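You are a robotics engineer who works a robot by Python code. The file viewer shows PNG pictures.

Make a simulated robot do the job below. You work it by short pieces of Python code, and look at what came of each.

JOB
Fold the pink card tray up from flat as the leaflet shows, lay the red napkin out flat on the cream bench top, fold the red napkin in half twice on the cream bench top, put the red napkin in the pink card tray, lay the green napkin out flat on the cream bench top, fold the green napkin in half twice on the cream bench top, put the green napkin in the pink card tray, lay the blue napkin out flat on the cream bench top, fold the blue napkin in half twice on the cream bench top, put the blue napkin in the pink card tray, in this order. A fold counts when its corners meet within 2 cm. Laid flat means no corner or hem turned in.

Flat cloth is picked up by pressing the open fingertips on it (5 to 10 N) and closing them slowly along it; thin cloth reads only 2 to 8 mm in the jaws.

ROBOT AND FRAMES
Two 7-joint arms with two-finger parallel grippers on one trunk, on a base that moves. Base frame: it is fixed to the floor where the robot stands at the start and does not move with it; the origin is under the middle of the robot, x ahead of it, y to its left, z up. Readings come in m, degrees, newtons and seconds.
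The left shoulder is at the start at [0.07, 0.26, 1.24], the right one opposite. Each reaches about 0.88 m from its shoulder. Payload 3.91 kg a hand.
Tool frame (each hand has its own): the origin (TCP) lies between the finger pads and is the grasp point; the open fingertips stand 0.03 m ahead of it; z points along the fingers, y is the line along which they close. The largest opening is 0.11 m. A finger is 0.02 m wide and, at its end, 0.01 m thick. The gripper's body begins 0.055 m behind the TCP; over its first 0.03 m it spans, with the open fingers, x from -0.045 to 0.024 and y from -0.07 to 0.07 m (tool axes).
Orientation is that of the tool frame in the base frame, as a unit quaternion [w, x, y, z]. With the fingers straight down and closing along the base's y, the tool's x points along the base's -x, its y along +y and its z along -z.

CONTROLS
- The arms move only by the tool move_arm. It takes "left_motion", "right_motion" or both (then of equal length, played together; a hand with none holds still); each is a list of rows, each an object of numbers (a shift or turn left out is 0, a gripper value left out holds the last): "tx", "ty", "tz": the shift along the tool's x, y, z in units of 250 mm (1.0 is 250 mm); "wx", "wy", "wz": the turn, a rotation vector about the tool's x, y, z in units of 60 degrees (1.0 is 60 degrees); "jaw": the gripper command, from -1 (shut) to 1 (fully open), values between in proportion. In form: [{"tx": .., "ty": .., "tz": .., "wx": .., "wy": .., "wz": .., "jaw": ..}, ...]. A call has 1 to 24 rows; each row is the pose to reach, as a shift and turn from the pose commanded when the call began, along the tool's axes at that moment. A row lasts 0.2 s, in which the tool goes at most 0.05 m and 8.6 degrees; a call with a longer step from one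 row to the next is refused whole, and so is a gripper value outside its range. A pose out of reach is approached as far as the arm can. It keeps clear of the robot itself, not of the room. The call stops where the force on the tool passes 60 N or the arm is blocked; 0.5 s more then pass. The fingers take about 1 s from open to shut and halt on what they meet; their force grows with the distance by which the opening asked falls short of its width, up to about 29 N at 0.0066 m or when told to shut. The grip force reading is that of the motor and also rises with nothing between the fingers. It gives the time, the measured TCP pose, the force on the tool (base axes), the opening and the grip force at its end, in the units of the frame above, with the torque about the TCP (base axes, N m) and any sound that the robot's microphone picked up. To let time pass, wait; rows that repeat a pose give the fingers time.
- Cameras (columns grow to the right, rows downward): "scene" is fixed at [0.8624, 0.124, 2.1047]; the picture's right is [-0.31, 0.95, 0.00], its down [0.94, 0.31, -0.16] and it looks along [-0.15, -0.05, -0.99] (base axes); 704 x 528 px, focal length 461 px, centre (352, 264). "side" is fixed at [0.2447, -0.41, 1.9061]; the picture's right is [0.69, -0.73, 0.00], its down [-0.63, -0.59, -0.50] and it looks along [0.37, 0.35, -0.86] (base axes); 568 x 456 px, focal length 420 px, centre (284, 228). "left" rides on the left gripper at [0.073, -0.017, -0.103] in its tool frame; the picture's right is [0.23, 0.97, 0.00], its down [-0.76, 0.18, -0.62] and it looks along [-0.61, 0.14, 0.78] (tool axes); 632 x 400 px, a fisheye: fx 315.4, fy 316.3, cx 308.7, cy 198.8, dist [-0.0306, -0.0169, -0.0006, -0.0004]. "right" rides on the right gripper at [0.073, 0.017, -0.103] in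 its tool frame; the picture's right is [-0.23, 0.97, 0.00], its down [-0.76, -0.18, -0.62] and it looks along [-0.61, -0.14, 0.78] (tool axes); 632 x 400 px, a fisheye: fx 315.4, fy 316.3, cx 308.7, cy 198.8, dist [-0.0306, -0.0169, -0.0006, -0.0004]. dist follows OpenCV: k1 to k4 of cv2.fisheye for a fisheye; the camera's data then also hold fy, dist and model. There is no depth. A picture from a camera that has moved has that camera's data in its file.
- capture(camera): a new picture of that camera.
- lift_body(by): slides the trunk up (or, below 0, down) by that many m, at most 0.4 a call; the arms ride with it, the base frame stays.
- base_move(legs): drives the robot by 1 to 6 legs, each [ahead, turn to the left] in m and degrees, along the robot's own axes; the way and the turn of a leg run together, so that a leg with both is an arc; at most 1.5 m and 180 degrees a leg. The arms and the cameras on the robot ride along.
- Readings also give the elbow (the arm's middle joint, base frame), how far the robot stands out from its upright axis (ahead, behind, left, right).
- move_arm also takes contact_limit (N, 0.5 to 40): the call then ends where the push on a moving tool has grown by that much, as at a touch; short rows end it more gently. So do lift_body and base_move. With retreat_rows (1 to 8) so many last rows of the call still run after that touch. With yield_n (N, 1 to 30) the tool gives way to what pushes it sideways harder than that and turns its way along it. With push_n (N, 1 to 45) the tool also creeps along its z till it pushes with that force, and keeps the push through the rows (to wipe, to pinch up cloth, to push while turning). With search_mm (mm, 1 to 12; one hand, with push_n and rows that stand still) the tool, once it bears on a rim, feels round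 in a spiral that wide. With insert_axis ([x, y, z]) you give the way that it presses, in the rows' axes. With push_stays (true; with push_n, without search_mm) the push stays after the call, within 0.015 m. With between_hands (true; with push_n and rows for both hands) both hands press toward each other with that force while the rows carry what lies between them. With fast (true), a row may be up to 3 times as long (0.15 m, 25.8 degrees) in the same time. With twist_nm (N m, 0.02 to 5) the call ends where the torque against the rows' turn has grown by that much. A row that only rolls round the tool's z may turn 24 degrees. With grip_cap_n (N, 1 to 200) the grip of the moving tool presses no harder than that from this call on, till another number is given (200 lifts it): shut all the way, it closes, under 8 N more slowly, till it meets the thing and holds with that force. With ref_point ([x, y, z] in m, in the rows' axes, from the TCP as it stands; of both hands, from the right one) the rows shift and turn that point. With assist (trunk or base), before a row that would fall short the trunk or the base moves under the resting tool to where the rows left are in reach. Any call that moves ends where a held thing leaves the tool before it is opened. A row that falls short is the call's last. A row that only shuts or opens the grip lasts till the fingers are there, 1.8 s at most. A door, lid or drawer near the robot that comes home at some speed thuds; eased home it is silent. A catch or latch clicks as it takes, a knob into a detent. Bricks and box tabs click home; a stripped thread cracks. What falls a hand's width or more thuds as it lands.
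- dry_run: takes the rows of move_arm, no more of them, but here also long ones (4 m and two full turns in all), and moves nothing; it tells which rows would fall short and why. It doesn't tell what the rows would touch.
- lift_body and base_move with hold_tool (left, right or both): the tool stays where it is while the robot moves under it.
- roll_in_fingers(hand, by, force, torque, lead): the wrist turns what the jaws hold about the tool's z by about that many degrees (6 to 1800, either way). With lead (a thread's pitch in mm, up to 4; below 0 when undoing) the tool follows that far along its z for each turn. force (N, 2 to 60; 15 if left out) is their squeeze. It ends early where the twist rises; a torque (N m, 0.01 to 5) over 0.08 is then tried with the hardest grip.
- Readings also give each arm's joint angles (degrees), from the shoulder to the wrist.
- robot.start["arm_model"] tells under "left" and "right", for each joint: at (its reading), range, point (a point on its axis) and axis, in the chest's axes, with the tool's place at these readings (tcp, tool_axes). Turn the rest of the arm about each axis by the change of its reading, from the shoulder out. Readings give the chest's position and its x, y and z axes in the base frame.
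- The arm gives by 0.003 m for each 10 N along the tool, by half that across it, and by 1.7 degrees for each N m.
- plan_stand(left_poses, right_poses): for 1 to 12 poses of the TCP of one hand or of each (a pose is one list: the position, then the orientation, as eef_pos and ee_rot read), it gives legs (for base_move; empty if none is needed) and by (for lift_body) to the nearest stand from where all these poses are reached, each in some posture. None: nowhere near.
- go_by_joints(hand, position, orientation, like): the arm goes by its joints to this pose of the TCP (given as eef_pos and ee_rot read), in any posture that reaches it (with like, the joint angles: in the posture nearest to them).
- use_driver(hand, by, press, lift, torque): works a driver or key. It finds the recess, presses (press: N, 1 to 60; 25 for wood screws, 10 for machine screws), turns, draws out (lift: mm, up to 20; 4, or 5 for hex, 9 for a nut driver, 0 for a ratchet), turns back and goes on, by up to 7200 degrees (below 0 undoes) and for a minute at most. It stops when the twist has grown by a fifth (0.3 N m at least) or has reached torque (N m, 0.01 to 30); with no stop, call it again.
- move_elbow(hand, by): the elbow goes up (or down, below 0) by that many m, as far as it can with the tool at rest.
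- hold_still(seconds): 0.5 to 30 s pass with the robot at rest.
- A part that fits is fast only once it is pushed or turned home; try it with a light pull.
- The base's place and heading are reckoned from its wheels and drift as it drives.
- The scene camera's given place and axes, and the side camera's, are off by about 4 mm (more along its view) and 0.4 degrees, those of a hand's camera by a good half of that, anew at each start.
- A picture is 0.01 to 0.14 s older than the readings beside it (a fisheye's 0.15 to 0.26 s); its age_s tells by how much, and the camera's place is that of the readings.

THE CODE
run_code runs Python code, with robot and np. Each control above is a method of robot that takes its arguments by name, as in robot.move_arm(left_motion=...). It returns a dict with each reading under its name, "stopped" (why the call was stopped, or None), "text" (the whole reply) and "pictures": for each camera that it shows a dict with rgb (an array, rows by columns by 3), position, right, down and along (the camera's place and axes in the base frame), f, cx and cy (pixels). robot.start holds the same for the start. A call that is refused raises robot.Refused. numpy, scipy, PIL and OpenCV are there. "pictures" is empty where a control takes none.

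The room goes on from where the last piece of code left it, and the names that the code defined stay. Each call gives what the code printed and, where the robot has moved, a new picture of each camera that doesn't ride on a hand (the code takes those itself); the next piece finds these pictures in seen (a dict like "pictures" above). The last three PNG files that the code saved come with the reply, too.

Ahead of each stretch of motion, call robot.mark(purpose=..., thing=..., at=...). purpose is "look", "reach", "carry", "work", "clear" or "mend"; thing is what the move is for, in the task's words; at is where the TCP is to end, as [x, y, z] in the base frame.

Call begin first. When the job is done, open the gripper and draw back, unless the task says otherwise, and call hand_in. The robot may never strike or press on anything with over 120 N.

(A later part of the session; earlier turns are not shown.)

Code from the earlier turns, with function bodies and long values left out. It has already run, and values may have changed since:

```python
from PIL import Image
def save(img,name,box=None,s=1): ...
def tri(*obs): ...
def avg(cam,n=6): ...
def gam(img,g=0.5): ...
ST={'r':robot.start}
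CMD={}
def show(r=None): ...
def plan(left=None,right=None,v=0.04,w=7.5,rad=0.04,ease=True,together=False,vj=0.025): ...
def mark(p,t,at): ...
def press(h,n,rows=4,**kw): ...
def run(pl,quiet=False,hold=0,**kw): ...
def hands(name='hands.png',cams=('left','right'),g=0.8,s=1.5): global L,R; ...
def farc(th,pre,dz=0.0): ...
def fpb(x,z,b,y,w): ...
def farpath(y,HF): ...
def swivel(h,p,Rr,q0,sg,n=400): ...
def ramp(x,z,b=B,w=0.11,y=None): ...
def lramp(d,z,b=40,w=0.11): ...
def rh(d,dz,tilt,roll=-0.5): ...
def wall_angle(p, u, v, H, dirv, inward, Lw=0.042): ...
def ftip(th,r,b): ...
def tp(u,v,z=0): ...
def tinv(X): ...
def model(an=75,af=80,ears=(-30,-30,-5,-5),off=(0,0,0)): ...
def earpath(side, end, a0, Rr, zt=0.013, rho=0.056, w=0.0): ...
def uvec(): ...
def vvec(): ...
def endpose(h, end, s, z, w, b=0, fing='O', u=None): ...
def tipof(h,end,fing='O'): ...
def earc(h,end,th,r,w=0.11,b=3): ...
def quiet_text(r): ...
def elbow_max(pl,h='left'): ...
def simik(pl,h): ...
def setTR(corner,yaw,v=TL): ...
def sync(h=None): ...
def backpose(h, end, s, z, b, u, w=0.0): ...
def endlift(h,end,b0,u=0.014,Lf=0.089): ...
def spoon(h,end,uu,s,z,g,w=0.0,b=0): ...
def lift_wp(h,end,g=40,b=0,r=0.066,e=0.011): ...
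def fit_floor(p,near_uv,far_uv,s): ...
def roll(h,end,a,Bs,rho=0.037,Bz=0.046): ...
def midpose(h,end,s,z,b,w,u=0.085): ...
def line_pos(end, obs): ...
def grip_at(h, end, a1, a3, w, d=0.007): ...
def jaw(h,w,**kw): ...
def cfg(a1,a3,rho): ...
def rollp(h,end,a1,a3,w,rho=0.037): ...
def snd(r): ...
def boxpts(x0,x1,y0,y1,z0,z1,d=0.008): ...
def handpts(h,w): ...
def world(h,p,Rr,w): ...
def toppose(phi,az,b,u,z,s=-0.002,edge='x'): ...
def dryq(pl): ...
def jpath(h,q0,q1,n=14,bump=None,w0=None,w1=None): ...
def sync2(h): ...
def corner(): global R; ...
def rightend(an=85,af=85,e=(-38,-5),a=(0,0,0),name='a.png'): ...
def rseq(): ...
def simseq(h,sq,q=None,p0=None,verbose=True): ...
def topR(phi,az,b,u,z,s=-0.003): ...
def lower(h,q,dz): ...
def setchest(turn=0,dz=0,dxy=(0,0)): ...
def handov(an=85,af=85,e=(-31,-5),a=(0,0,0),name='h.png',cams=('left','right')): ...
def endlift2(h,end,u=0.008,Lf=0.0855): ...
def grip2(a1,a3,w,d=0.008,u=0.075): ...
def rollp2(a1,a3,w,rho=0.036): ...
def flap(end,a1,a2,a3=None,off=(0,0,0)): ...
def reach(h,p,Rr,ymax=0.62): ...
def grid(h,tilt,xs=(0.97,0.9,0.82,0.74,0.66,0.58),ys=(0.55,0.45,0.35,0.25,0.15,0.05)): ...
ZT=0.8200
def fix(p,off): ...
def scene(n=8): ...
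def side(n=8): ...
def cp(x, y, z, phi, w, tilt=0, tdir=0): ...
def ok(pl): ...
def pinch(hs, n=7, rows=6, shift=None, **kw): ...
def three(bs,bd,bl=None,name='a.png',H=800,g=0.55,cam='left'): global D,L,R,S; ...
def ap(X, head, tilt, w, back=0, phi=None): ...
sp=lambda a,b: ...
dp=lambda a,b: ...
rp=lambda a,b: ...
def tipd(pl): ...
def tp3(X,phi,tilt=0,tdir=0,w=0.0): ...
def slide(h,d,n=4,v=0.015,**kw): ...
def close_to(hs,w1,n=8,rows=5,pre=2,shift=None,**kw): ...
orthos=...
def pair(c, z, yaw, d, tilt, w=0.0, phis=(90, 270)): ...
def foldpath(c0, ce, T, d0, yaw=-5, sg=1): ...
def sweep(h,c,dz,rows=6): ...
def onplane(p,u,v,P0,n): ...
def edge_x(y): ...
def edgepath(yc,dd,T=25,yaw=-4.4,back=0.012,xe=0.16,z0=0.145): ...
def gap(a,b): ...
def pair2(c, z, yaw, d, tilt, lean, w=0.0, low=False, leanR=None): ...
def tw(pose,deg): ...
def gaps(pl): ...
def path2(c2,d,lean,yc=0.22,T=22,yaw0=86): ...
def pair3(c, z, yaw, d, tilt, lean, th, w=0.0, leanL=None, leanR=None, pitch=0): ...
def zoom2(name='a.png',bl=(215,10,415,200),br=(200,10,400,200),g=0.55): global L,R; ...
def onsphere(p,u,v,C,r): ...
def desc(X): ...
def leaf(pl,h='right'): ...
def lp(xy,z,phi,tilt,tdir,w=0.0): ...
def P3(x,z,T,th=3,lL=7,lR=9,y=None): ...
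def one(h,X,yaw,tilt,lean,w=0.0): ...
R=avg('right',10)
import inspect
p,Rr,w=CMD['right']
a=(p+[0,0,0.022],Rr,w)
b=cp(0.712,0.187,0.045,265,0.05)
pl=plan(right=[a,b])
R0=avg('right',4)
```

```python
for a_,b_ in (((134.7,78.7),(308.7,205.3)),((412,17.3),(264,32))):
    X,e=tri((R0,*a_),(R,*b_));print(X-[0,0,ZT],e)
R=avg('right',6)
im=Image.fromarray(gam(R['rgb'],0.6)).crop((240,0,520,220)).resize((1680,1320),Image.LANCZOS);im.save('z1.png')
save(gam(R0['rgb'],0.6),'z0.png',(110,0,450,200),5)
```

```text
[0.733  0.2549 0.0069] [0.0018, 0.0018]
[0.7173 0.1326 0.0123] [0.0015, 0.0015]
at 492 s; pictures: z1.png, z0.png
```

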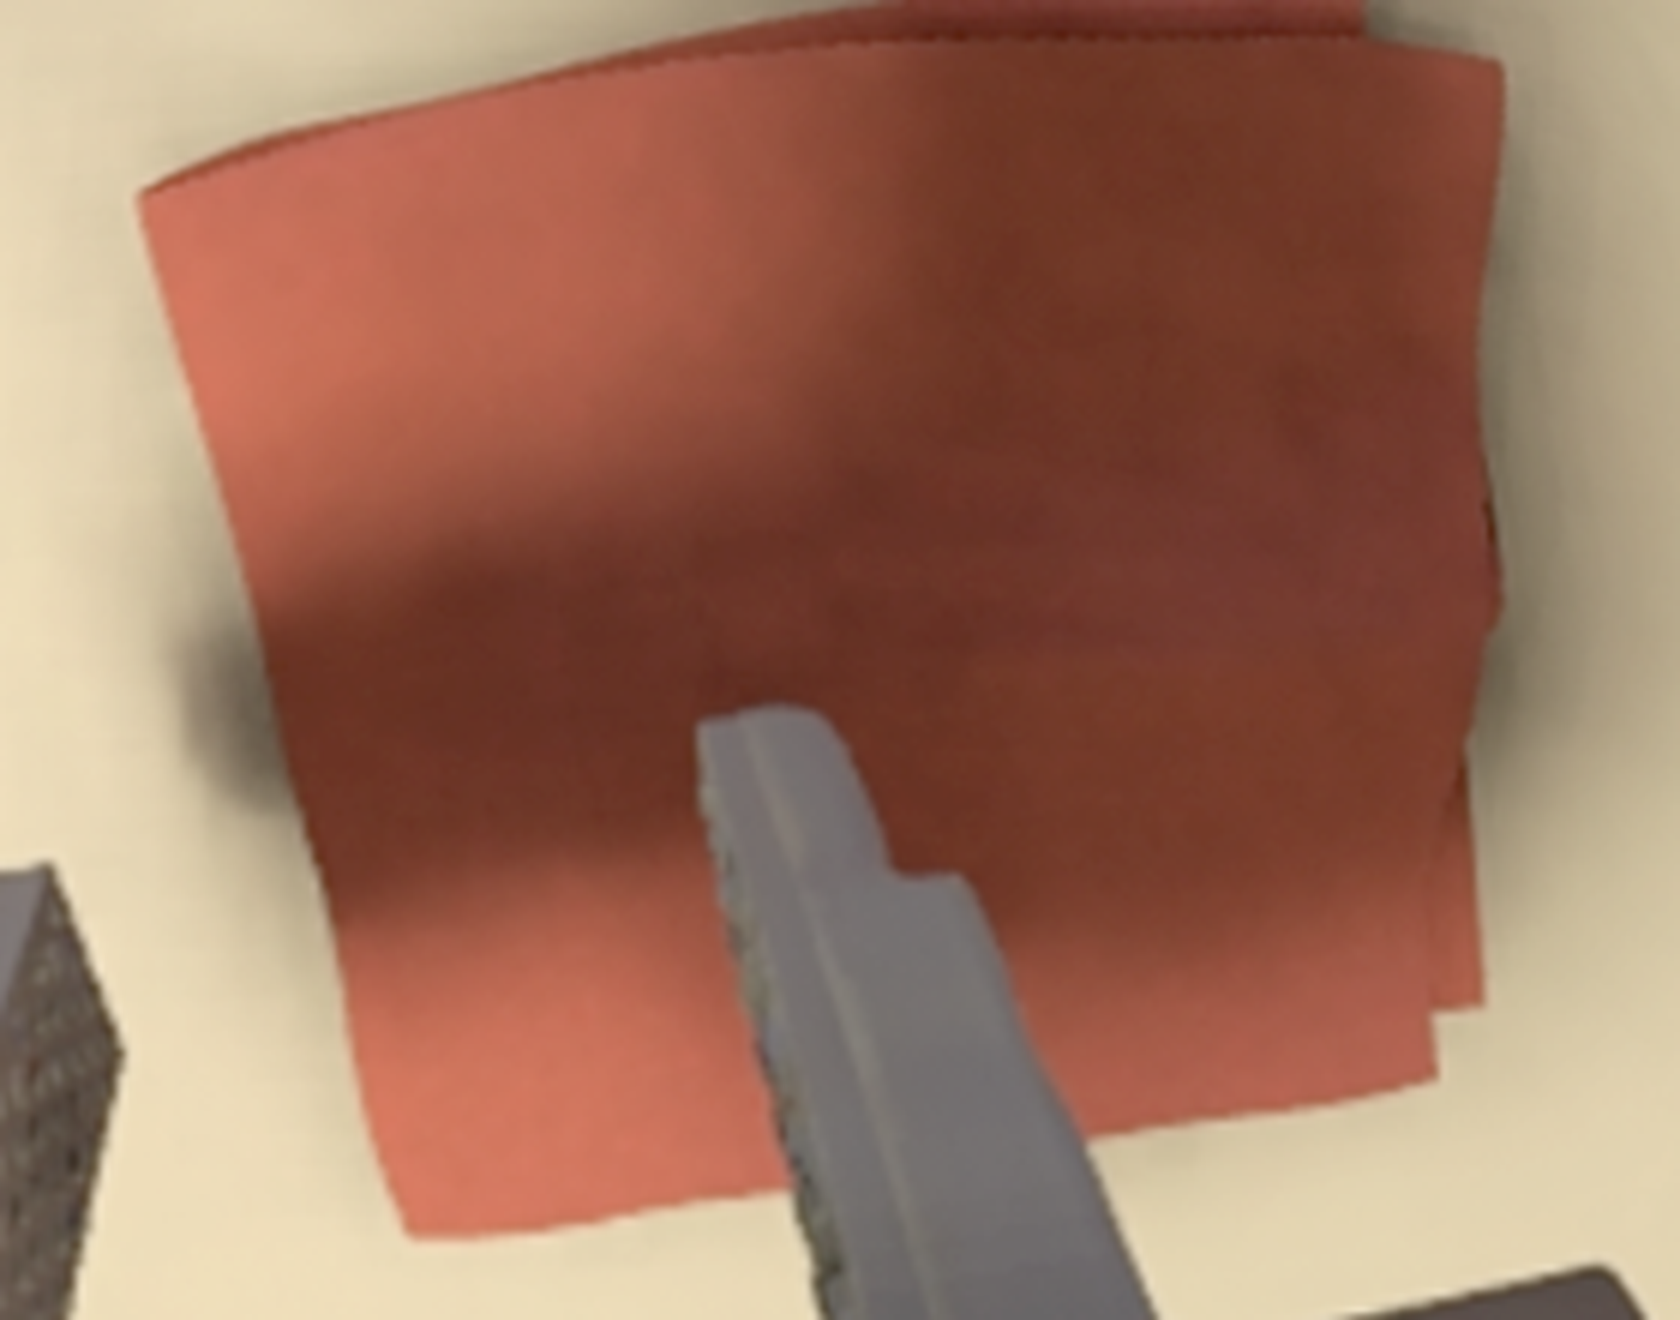

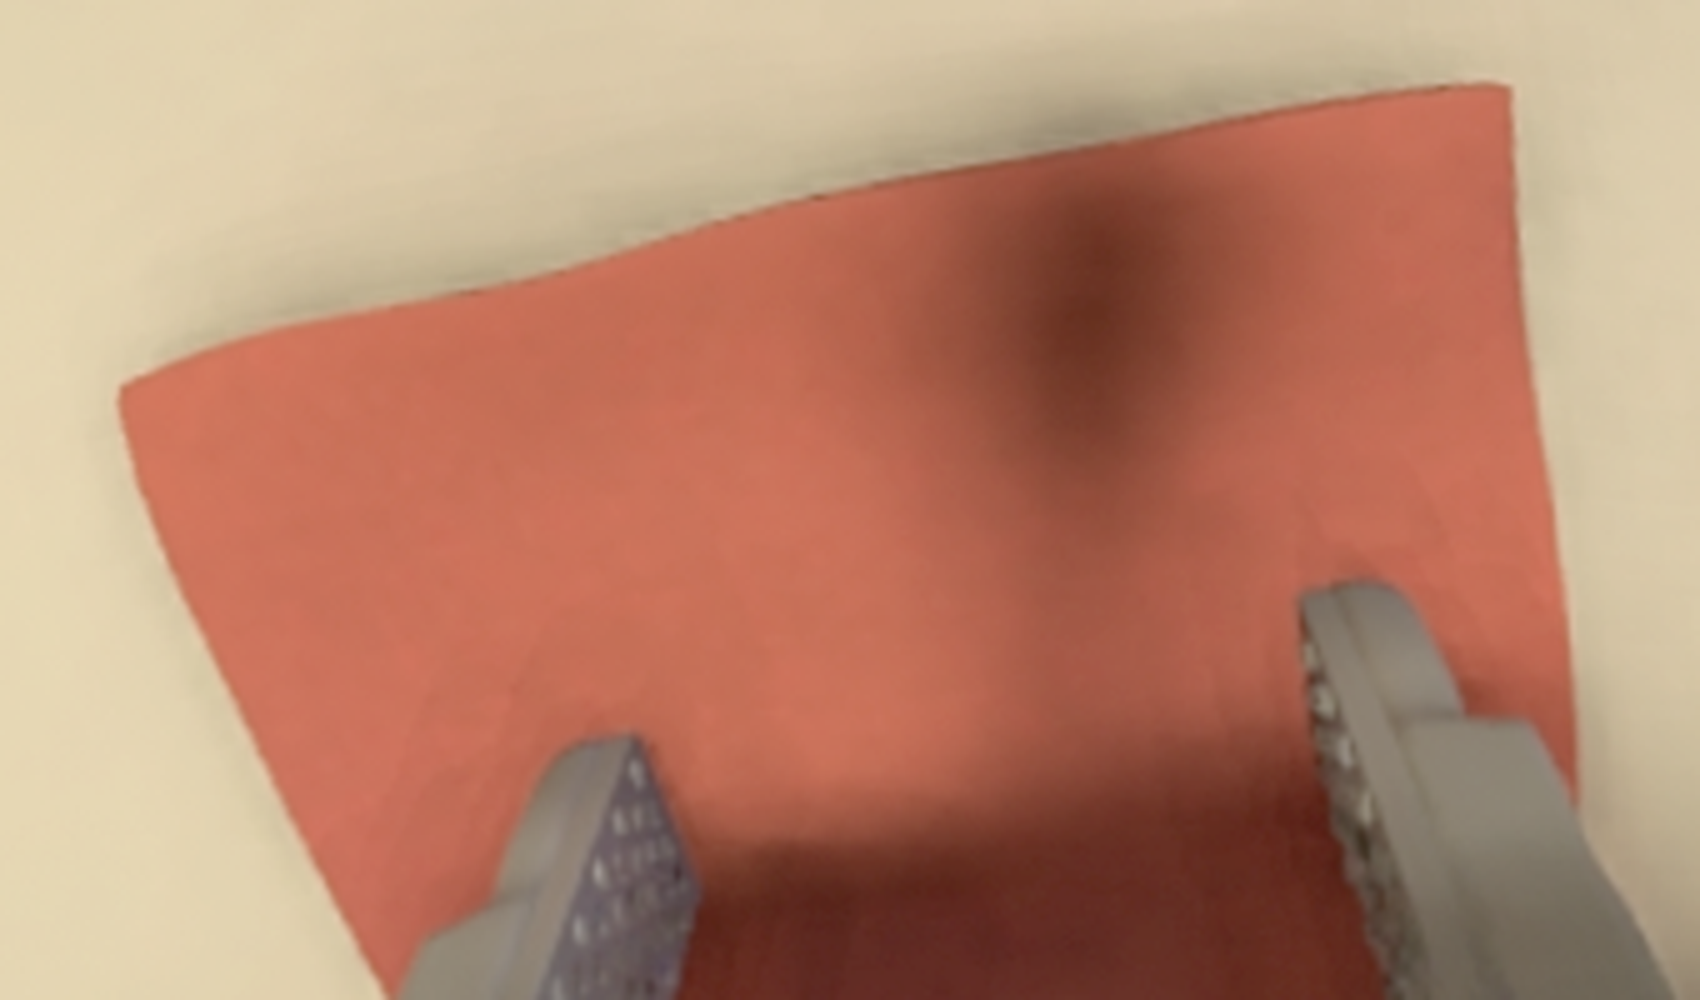

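```python
yaw=-7.0;u=np.array([np.cos(np.radians(yaw)),np.sin(np.radians(yaw)),0])
c=np.array([0.726,0.194,0])-u*(0.007+0.021)
b=cp(c[0],c[1],0.006,270+yaw,0.042)
a=cp(c[0],c[1],0.02,270+yaw,0.042)
mark('reach','red napkin',b[0])
run(plan(right=[a,b],v=0.02),quiet=True)
press('right',8,rows=3)
show()
R1=avg('right',3)
pinch('right',n=8,rows=7,shift={'right':-u*0.013})
show()
hands('h1.png')
save(gam(R1['rgb'],0.7),'z0.png',None,2)
```

```text
>> stops so far: 2, the hardest at 84 N
t 494.4 stopped None {}
left [0.6986 0.4003 0.9606] z [-0.003 -0.002 -1.   ] phi 62.1 F [0.1, -0.1, 0.0] w 0.0509 g 0.1 
    q [86.2, 24.5, -116.0, 102.7, -63.7, -9.0, 35.5] el [0.6044, 0.5862, 1.3329]
right [0.6997 0.1981 0.8524] z [ 0.001 -0.001 -1.   ] phi -96.5 F [-1.3, 0.5, 8.6] w 0.0419 g 1.0 
    q [67.1, -1.6, -110.2, 78.3, -66.4, -18.5, 100.1] el [0.7367, -0.0125, 1.2175]
t 496.6 stopped None {}
left [0.6988 0.4002 0.9607] z [-0.003 -0.002 -1.   ] phi 62.1 F [0.4, 0.2, 0.7] w 0.0509 g 0.0 
    q [86.2, 24.5, -115.9, 102.7, -63.7, -9.0, 35.5] el [0.6044, 0.5862, 1.3329]
right [0.6872 0.1999 0.8517] z [ 0.007 -0.002 -1.   ] phi -96.5 F [1.8, -0.6, 8.1] w 0.0053 g 4.6 
    q [66.6, -1.9, -110.1, 80.1, -67.2, -20.1, 102.3] el [0.7323, -0.0084, 1.2128]
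at 497 s; pictures: scene, side, h1.png, z0.png
```

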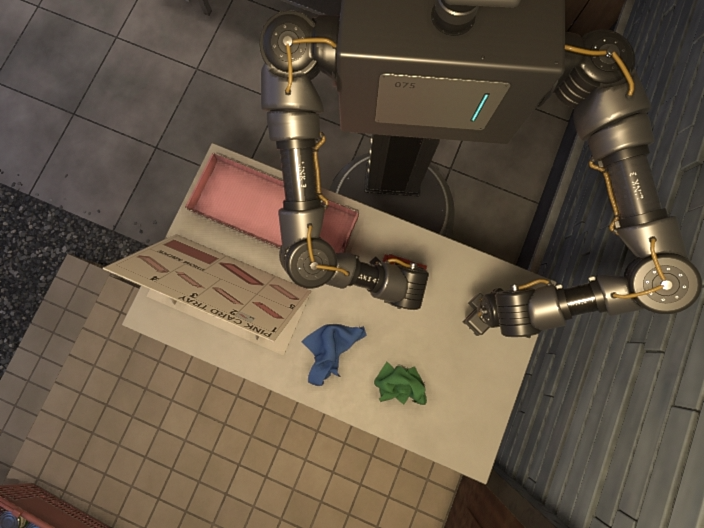

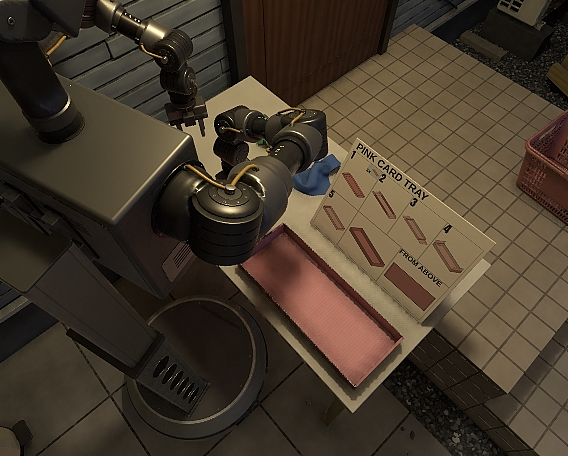

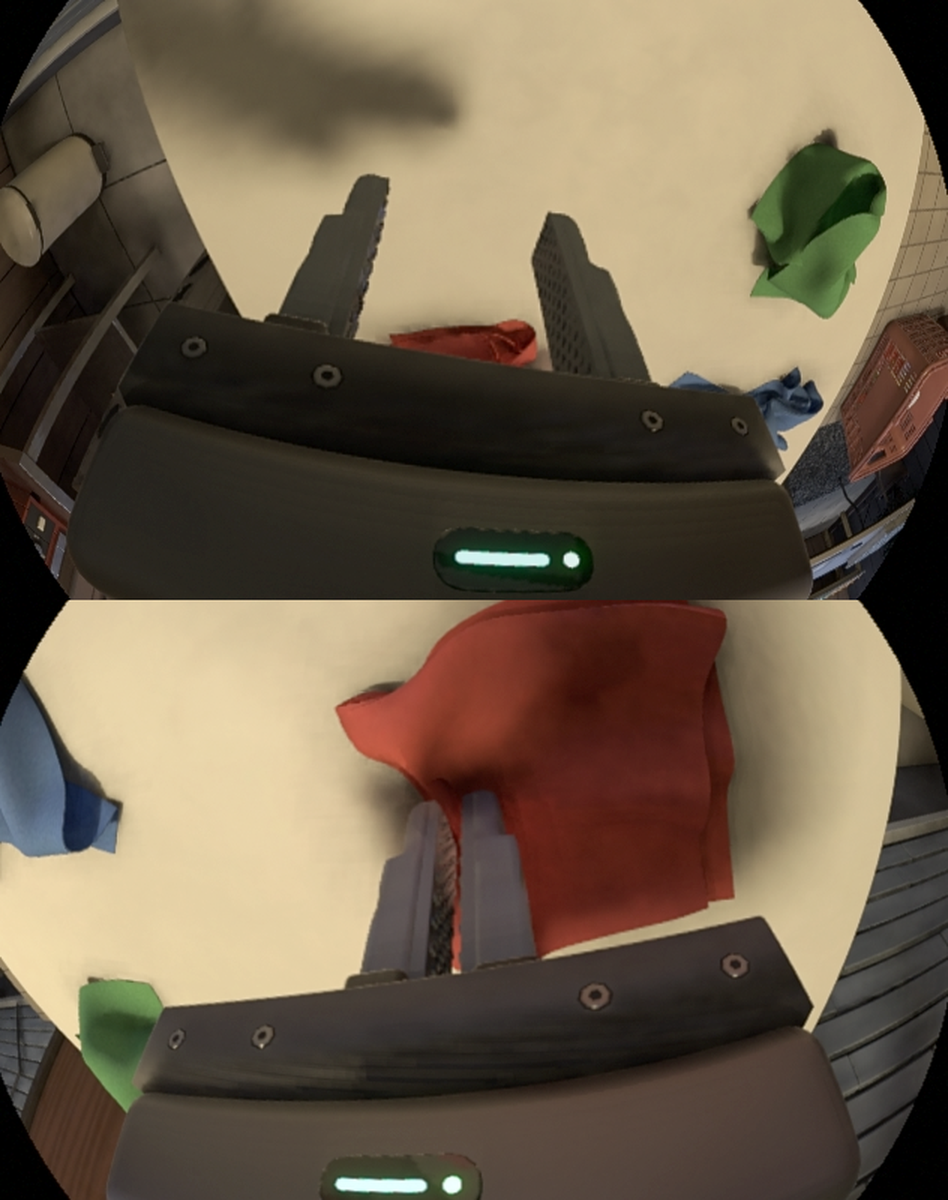

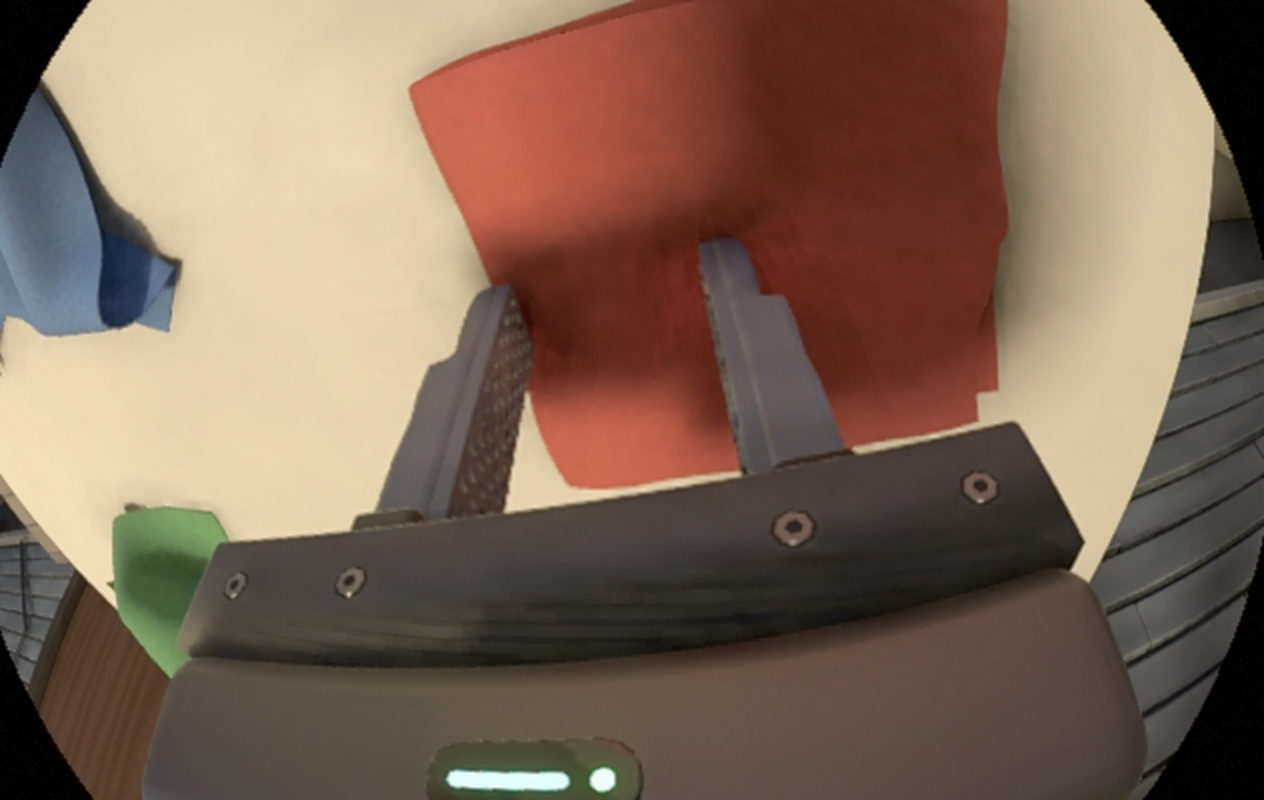

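```python
r=robot.capture(camera='right');print({k:r[k] for k in r if 'width' in k or 'finger' in k or 'force' in k})
zoom2('z1.png',bl=(245,190,375,260),br=(210,0,510,250))
```

```text
{}
at 497 s; pictures: z1.png
```

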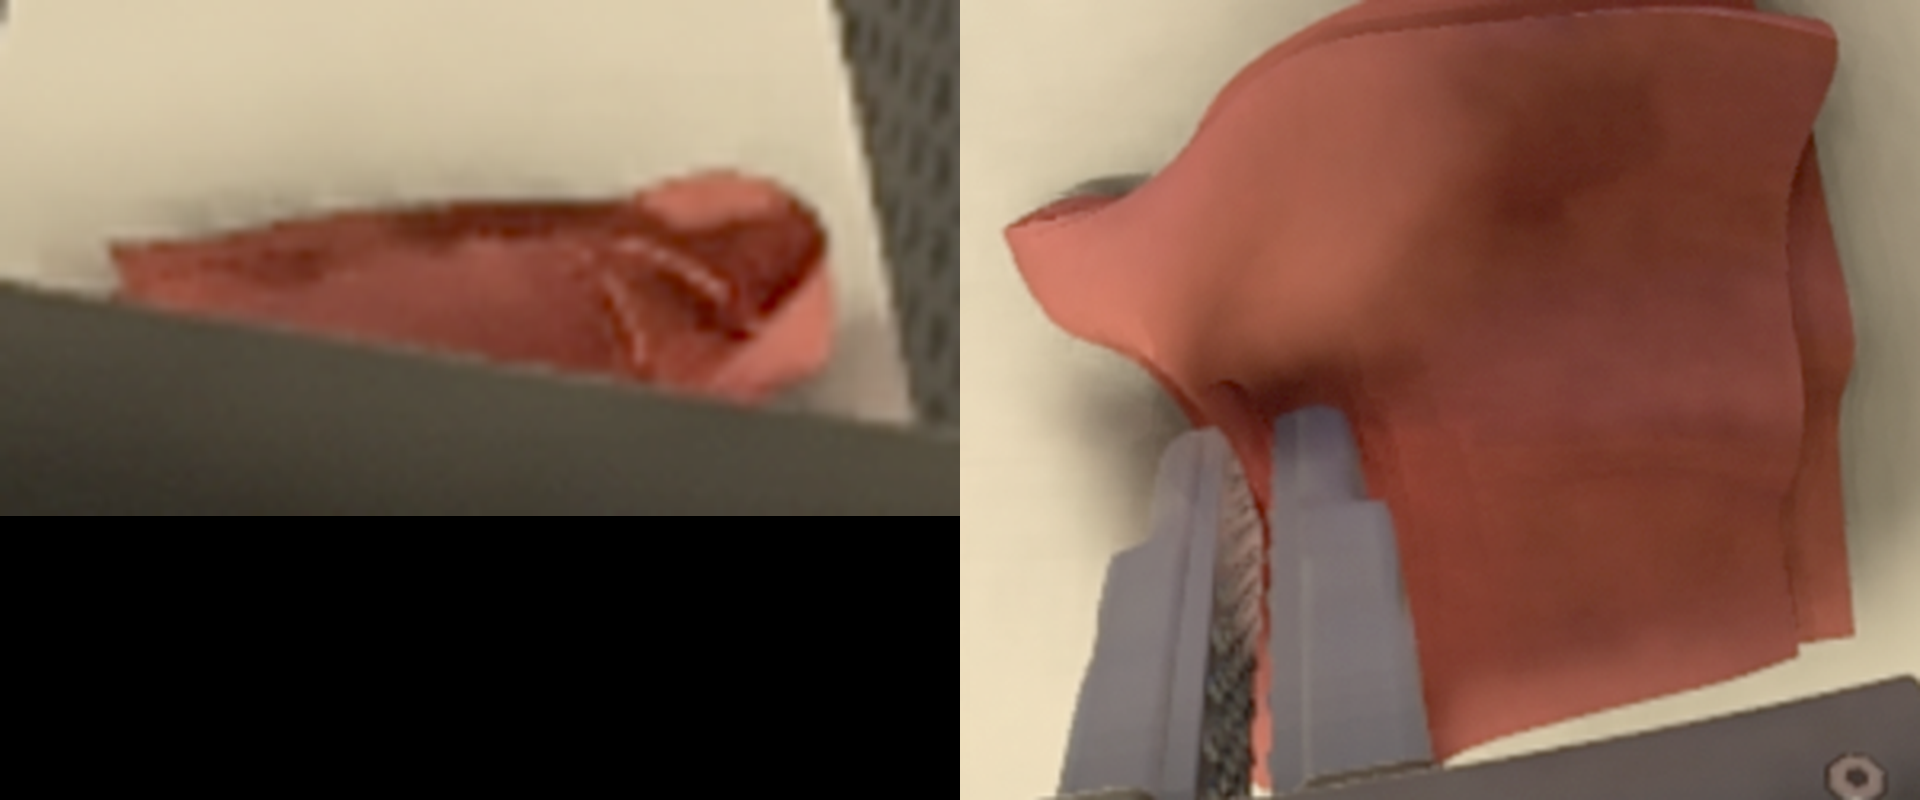

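```python
ST['r']=robot.hold_still(seconds=0.5);show()
p,Rr,w=CMD['right']
def tp(x,y,z,phi,tilt=0,tdir=0): return tp3(np.array([x,y,ZT+z]),phi,tilt,tdir,0.0)
# A: draw over near wall, +x
A=[tp(0.665,0.19,0.07,263.5),tp(0.62,0.12,0.13,264),tp(0.52,-0.25,0.15,265),tp(0.475,-0.325,0.125,265.5),tp(0.475,-0.325,0.075,265.5),tp(0.52,-0.33,0.06,265.5),tp(0.60,-0.336,0.02,265.5)]
pl=plan(right=A);print('A',dryq(pl),leaf(pl),len(pl['right']));print(simik(pl,'right'))
B=[tp(0.665,0.19,0.07,263.5),tp(0.62,0.12,0.12,220),tp(0.60,0.07,0.10,185),tp(0.60,0.0,0.06,176),tp(0.595,-0.08,0.02,175.5),tp(0.577,-0.36,0.02,175.5)]
pl=plan(right=B);print('B',dryq(pl),leaf(pl),len(pl['right']))
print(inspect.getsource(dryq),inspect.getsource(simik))
```

```text
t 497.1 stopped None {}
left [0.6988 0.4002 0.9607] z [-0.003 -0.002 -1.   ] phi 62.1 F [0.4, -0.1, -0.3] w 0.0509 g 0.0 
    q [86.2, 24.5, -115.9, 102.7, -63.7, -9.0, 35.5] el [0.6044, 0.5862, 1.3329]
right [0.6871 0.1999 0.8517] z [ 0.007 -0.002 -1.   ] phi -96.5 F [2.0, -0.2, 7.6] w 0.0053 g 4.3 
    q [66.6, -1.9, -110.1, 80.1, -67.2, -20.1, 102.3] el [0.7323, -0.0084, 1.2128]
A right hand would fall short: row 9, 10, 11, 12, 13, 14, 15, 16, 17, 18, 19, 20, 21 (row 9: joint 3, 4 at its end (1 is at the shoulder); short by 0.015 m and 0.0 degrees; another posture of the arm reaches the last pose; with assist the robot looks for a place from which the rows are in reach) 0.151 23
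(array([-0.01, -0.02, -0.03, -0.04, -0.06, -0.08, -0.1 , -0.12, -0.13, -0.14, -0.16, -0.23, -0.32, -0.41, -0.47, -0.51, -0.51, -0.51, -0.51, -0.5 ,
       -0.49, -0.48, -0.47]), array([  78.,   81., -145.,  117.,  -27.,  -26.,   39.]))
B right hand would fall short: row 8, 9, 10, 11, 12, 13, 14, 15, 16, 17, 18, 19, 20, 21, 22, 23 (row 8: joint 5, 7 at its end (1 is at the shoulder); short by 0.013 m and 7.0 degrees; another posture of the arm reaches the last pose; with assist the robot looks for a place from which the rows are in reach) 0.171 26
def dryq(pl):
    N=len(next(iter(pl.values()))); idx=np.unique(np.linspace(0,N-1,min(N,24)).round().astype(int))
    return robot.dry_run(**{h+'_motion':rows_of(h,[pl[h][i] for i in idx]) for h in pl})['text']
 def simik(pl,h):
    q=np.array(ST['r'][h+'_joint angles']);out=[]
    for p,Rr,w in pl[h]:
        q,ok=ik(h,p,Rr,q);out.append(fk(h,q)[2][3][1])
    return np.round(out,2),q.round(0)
at 497 s; pictures: scene, side
```

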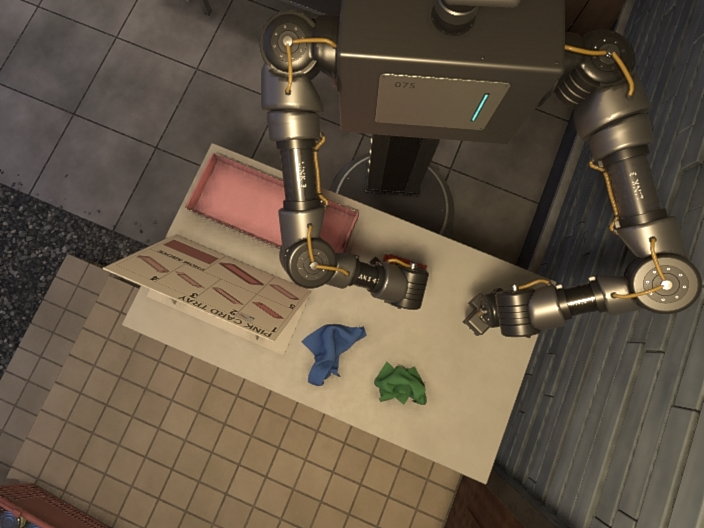

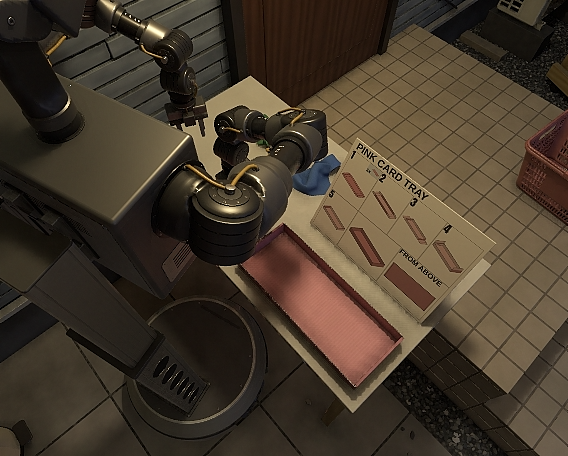

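```python
print(ST['r']['text'][-600:])
mark('reach','red napkin',CMD['right'][0])
jaw('right',0);show()
zoom2('z1.png',bl=(245,190,375,260),br=(210,0,510,250))
```

```text
ght_ee_rot: [0.002, -0.666, 0.746, -0.003]
right_contact_force: [2.0, -0.2, 7.6]
right_mean force: [1.86, -0.31, 8.04]
right_wrist_torque: [-0.01, -0.04, 0.02]
right_width: 0.0053
right_finger_force: 4.3
right_joint angles: [66.6, -1.9, -110.1, 80.1, -67.2, -20.1, 102.3]
right_elbow: [0.7323, -0.0084, 1.2128]
trunk travel left (down, up): [-0.88, 0.06]
robot x, y, heading: [0.288, 0.1048, 13.4]
stands out: [0.539, 0.284, 0.466, 0.323]
chest position: [0.2835, 0.1058, 1.3704]
chest axes: [[0.9725, 0.2328, 0.0001], [-0.2328, 0.9725, 0.0], [-0.0001, 0.0, 1.0]]
stops so far: 2, the hardest at 84 N
t 497.4 stopped None {}
left [0.6988 0.4002 0.9607] z [-0.003 -0.002 -1.   ] phi 62.1 F [-1.2, -0.8, 0.0] w 0.0509 g 0.0 
    q [86.2, 24.5, -115.9, 102.7, -63.7, -9.0, 35.5] el [0.6044, 0.5862, 1.3329]
right [0.6871 0.1999 0.8517] z [ 0.007 -0.002 -1.   ] phi -96.5 F [3.0, 0.3, 7.1] w 0.0053 g 4.5 
    q [66.6, -1.9, -110.1, 80.1, -67.2, -20.1, 102.3] el [0.7323, -0.0084, 1.2128]
at 497 s; pictures: scene, side, z1.png
```

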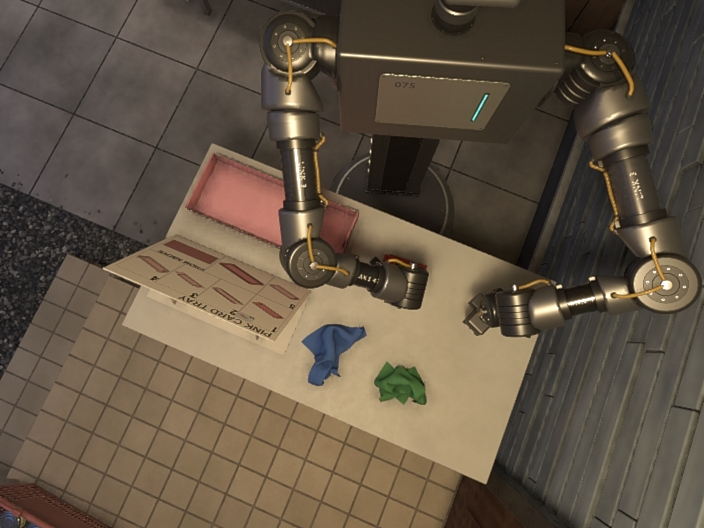

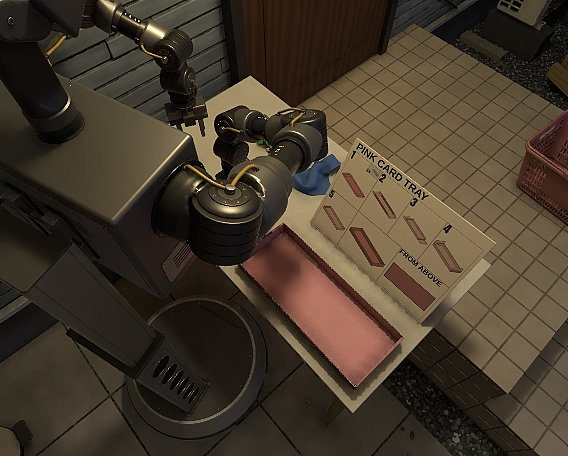

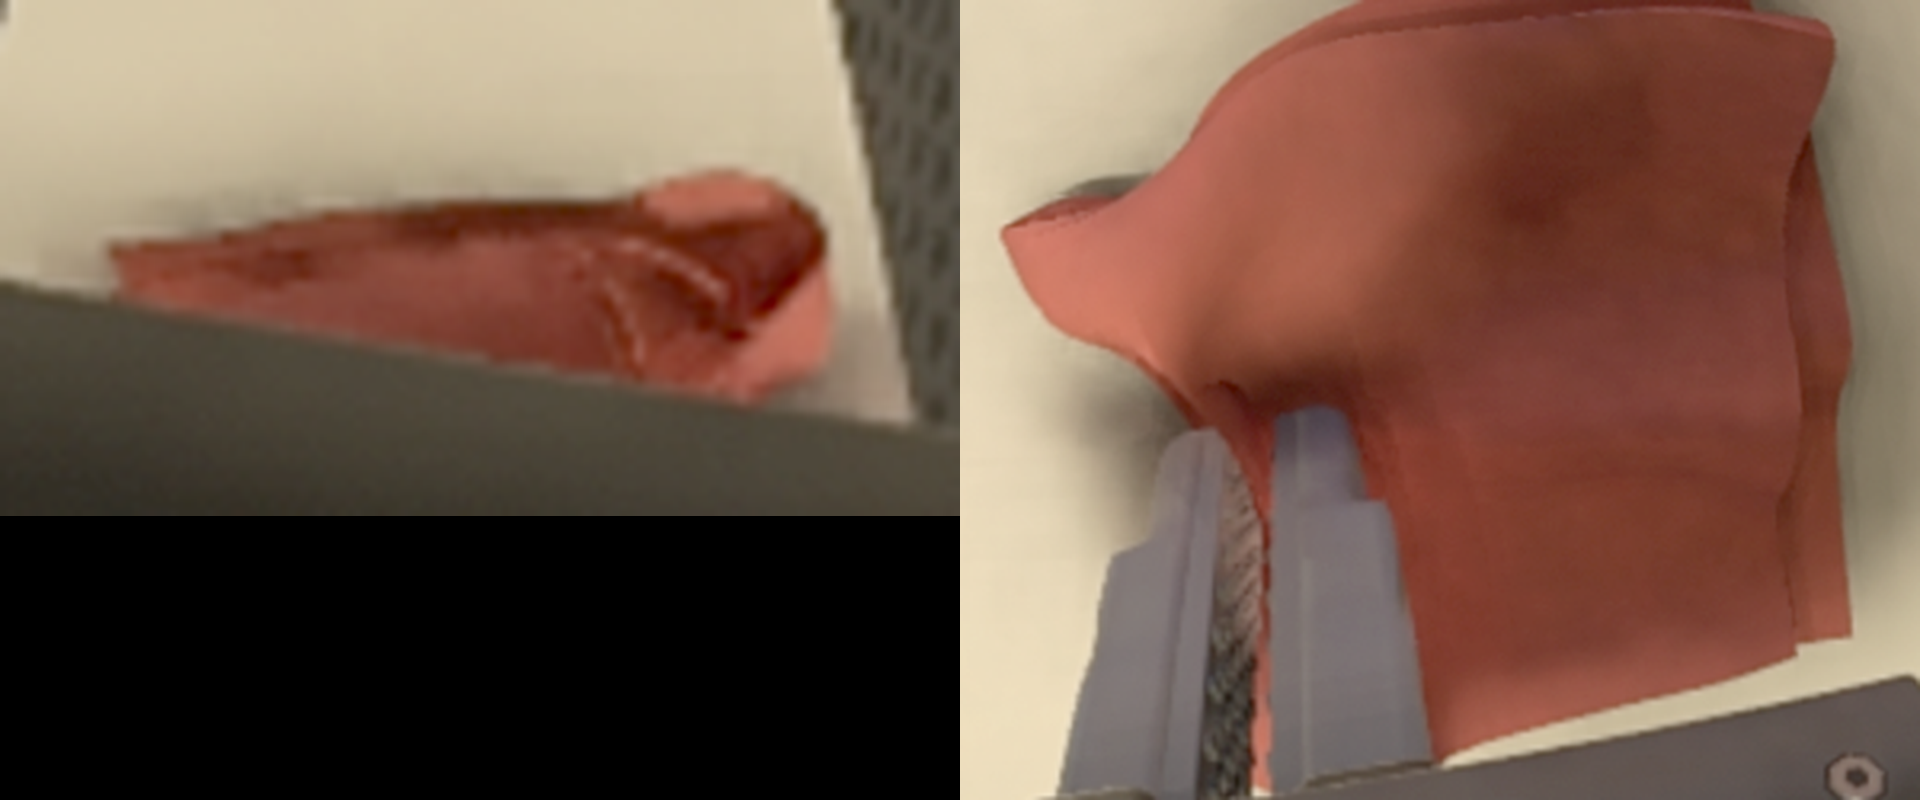

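```python
jaw('right',0,grip_cap_n=25);show()
zoom2('z1.png',bl=(245,190,375,260),br=(210,0,510,250))
```

```text
t 497.9 stopped None {}
left [0.6987 0.4003 0.9608] z [-0.003 -0.002 -1.   ] phi 62.1 F [0.6, 0.7, 0.5] w 0.0509 g 0.0 
    q [86.2, 24.5, -115.9, 102.7, -63.7, -9.0, 35.5] el [0.6044, 0.5862, 1.3329]
right [0.6867 0.2014 0.8527] z [ 0.004 -0.004 -1.   ] phi -96.6 F [1.4, -0.1, 7.9] w 0.0021 g 21.2 
    q [66.6, -2.0, -110.1, 79.9, -67.3, -19.8, 102.2] el [0.7364, -0.0086, 1.207]
at 498 s; pictures: scene, side, z1.png
```

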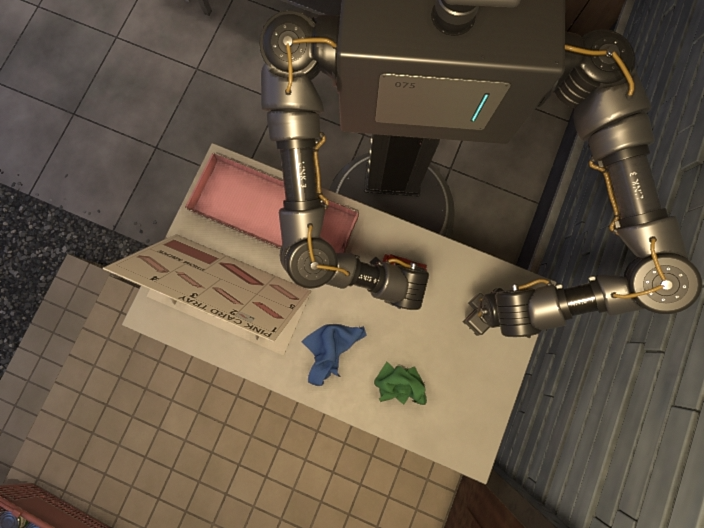

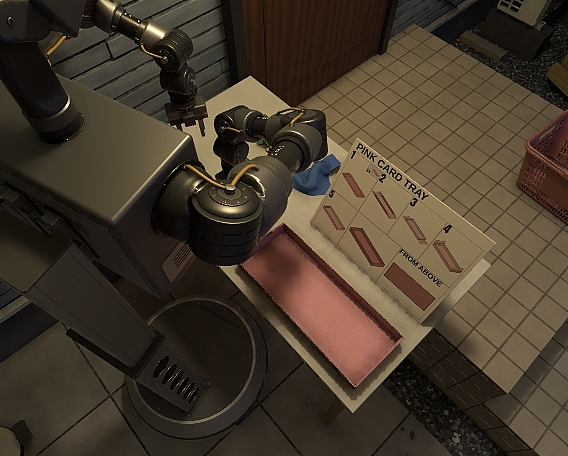

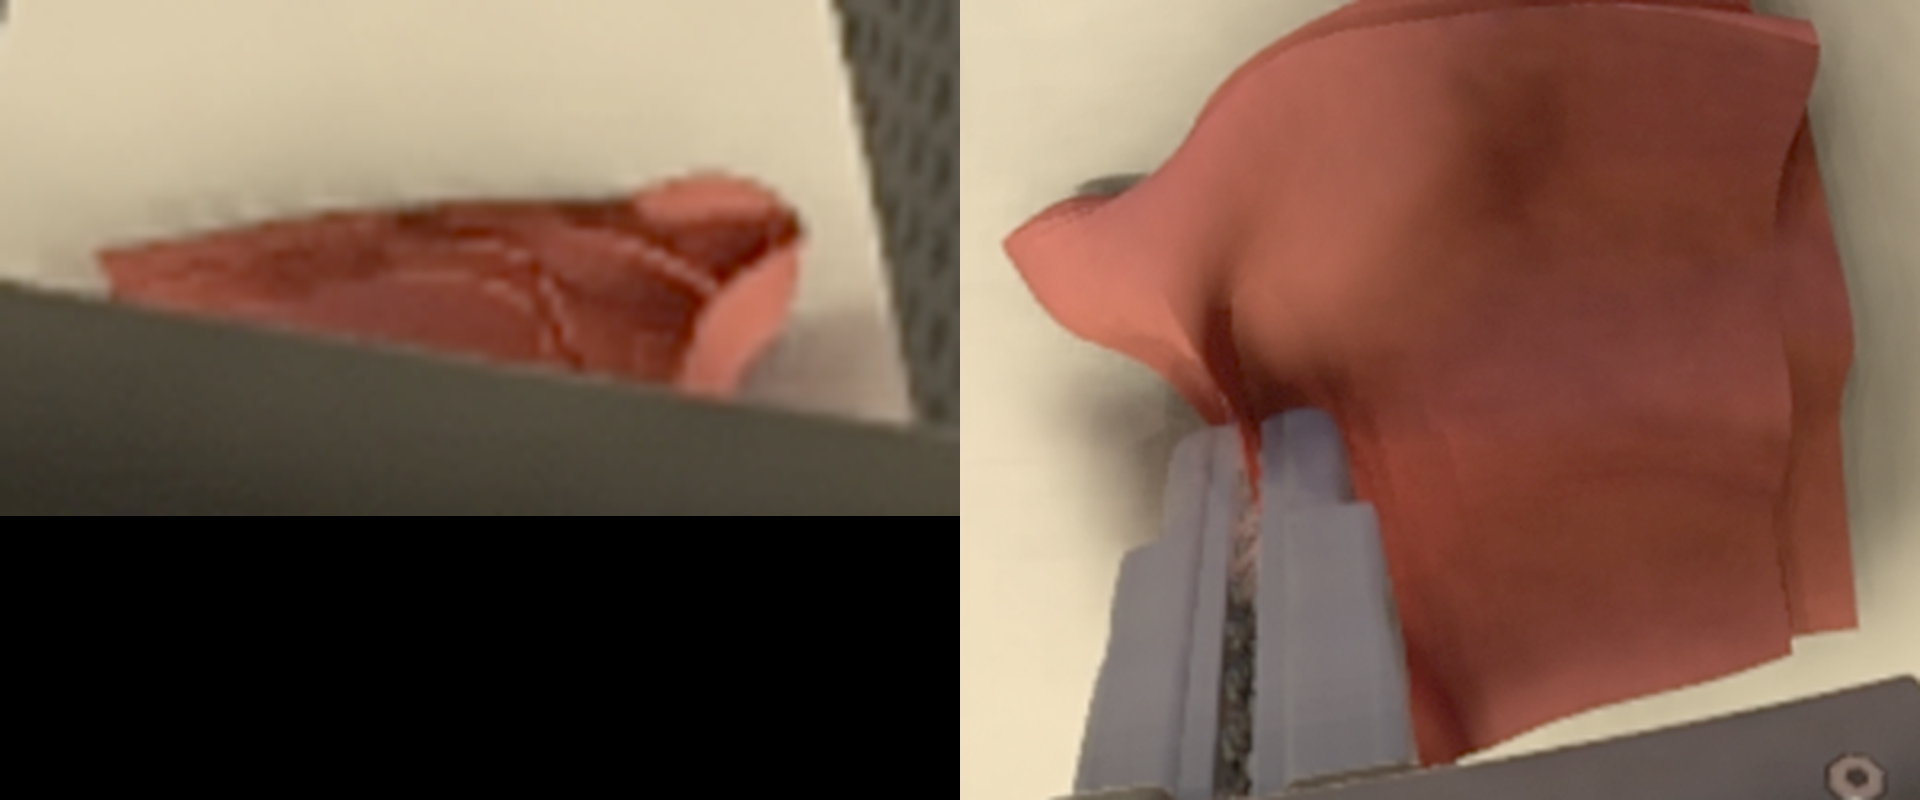

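```python
def tryA(y0,tl,zc,xs=0.478):
    A=[tp(0.67,0.195,0.06,263.5,-5,-6),tp(0.645,0.13,0.135,264,-15,-5),tp(0.58,-0.12,zc,265,tl,-4.5),tp(xs,y0+0.009,zc,265.5,tl,-4.5),tp(xs,y0+0.009,0.085,265.5,tl,-4.5),tp(0.52,y0+0.005,0.062,265.5,tl,-4.5),tp(0.595,y0,0.025,265.5,0,-4.5)]
    pl=plan(right=A);print(y0,tl,zc,dryq(pl)[:260],leaf(pl),len(pl['right']),simik(pl,'right')[1]);return pl
for tl in (-20,-30,-40):
    for y0 in (-0.335,-0.195,-0.055): tryA(y0,tl,0.16)
print([ (j['range']) for j in robot.start['arm_model']['right']['joints']] if 'joints' in robot.start['arm_model']['right'] else robot.start['arm_model']['right'])
```

```text
-0.335 -20 0.16 right hand would fall short: row 14, 15, 16, 17 (row 14: joint 3, 4 at its end (1 is at the shoulder); short by 0.028 m and 0.0 degrees; another posture of the arm reaches the last pose; with assist the robot looks for a place from which the rows are in reach) 0.157 24 [  58.   84. -120.  118.  -32.  -27.   37.]
-0.195 -20 0.16 right hand would fall short: row 13, 14, 15 (row 13: joint 3, 4 at its end (1 is at the shoulder); short by 0.036 m and 0.0 degrees; another posture of the arm reaches the last pose; with assist the robot looks for a place from which the rows are in reach) 0.168 21 [  63.   62. -124.  128.  -45.  -43.   70.]
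-0.055 -20 0.16 right hand would fall short: row 12, 13, 14 (row 12: joint 3, 4 at its end (1 is at the shoulder); short by 0.024 m and 0.0 degrees; another posture of the arm reaches the last pose; with assist the robot looks for a place from which the rows are in reach) 0.177 20 [  69.   29. -128.  127.  -59.  -42.  110.]
-0.335 -30 0.16 every row is in reach 0.157 25 [  53.   85. -114.  118.  -33.  -27.   37.]
-0.195 -30 0.16 right hand would fall short: row 14 (row 14: joint 3, 4 at its end (1 is at the shoulder); short by 0.008 m and 0.0 degrees; another posture of the arm reaches the last pose; with assist the robot looks for a place from which the rows are in reach) 0.168 22 [  51.   64. -106.  128.  -54.  -43.   69.]
-0.055 -30 0.16 every row is in reach 0.177 22 [  57.   35. -108.  127.  -76.  -44.  108.]
-0.335 -40 0.16 every row is in reach 0.157 26 [  52.   85. -113.  118.  -33.  -27.   37.]
-0.195 -40 0.16 every row is in reach 0.168 23 [  51.   64. -106.  128.  -54.  -43.   69.]
-0.055 -40 0.16 every row is in reach 0.177 23 [  58.   35. -109.  127.  -75.  -44.  108.]
{'at': [129.97, 12.03, -86.13, 133.99, -68.08, 35.43, -139.55], 'range': [[-66.0, 170.0], [-23.0, 147.0], [-147.0, 147.0], [2.0, 144.0], [-84.0, 84.0], [-115.0, 115.0], [-172.0, 172.0]], 'point': [[0.0698, -0.188, 0.0001], [0.0698, -0.2603, 0.0], [0.1549, -0.284, 0.0714], [0.357, -0.309, 0.2436], [0.2748, -0.0961, 0.1913], [0.309, -0.0668, 0.1282], [0.3091, -0.0667, 0.0732]], 'axis': [[0.0, -1.0, -0.0002], [0.6425, 0.0001, -0.7663], [0.7494, -0.2086, 0.6283], [-0.6518, -0.0662, 0.7555], [0.6197, 0.5277, 0.5809], [-0.6488, 0.7609, 0.001], [0.0005, 0.0018, -1.0]], 'slides': [False, False, False, False, False, False, False], 'tcp': [0.3091, -0.0665, -0.0618], 'tool_axes': [[-1.0, 0.0, -0.0005], [0.0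, 1.0, 0.0018], [0.0005, 0.0018, -1.0]]}
at 498 s; pictures: scene, side
```

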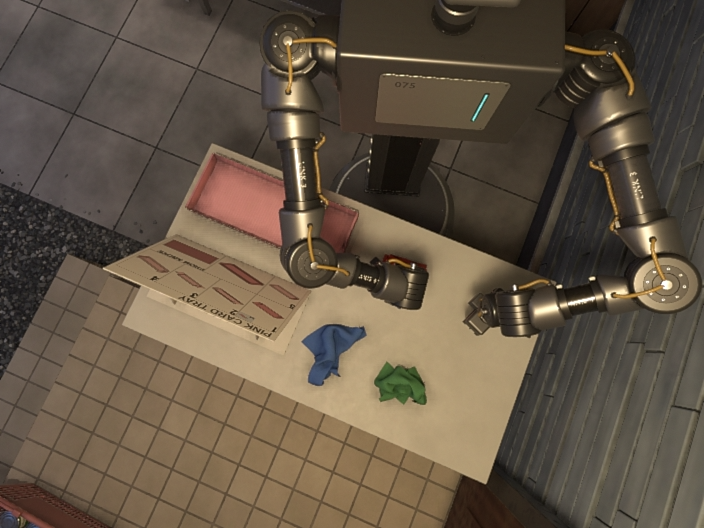

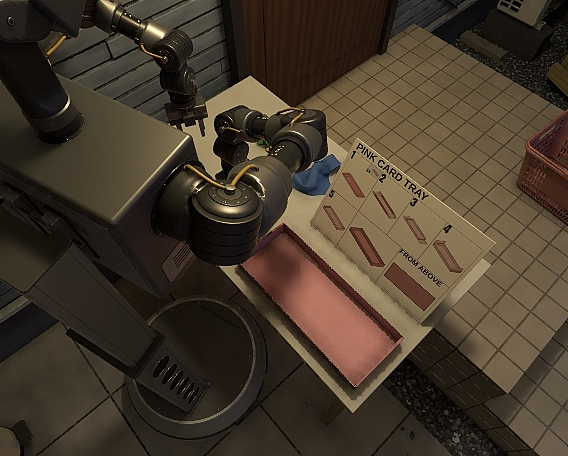

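```python
a=tp(0.682,0.2005,0.045,263.5,-4,-6)
mark('carry','red napkin',a[0])
run(plan(right=[a],v=0.015))
hands('h1.png')
zoom2('z1.png',bl=(245,190,375,260),br=(190,0,510,250))
```

```text
t 499.6 stopped None {}
left [0.6991 0.4005 0.9606] z [-0.003 -0.002 -1.   ] phi 62.1 F [0.1, 0.0, 0.3] w 0.0509 g 0.1 
    q [86.2, 24.5, -115.9, 102.7, -63.7, -9.0, 35.5] el [0.6044, 0.5862, 1.3329]
right [0.683  0.2003 0.8954] z [-0.075  0.006 -0.997] phi -96.6 F [0.0, 0.3, 0.2] w 0.0018 g 29.0 
    q [69.9, -0.1, -105.5, 84.9, -71.9, -14.5, 104.8] el [0.7475, -0.0163, 1.232]
at 500 s; pictures: scene, side, h1.png, z1.png
```

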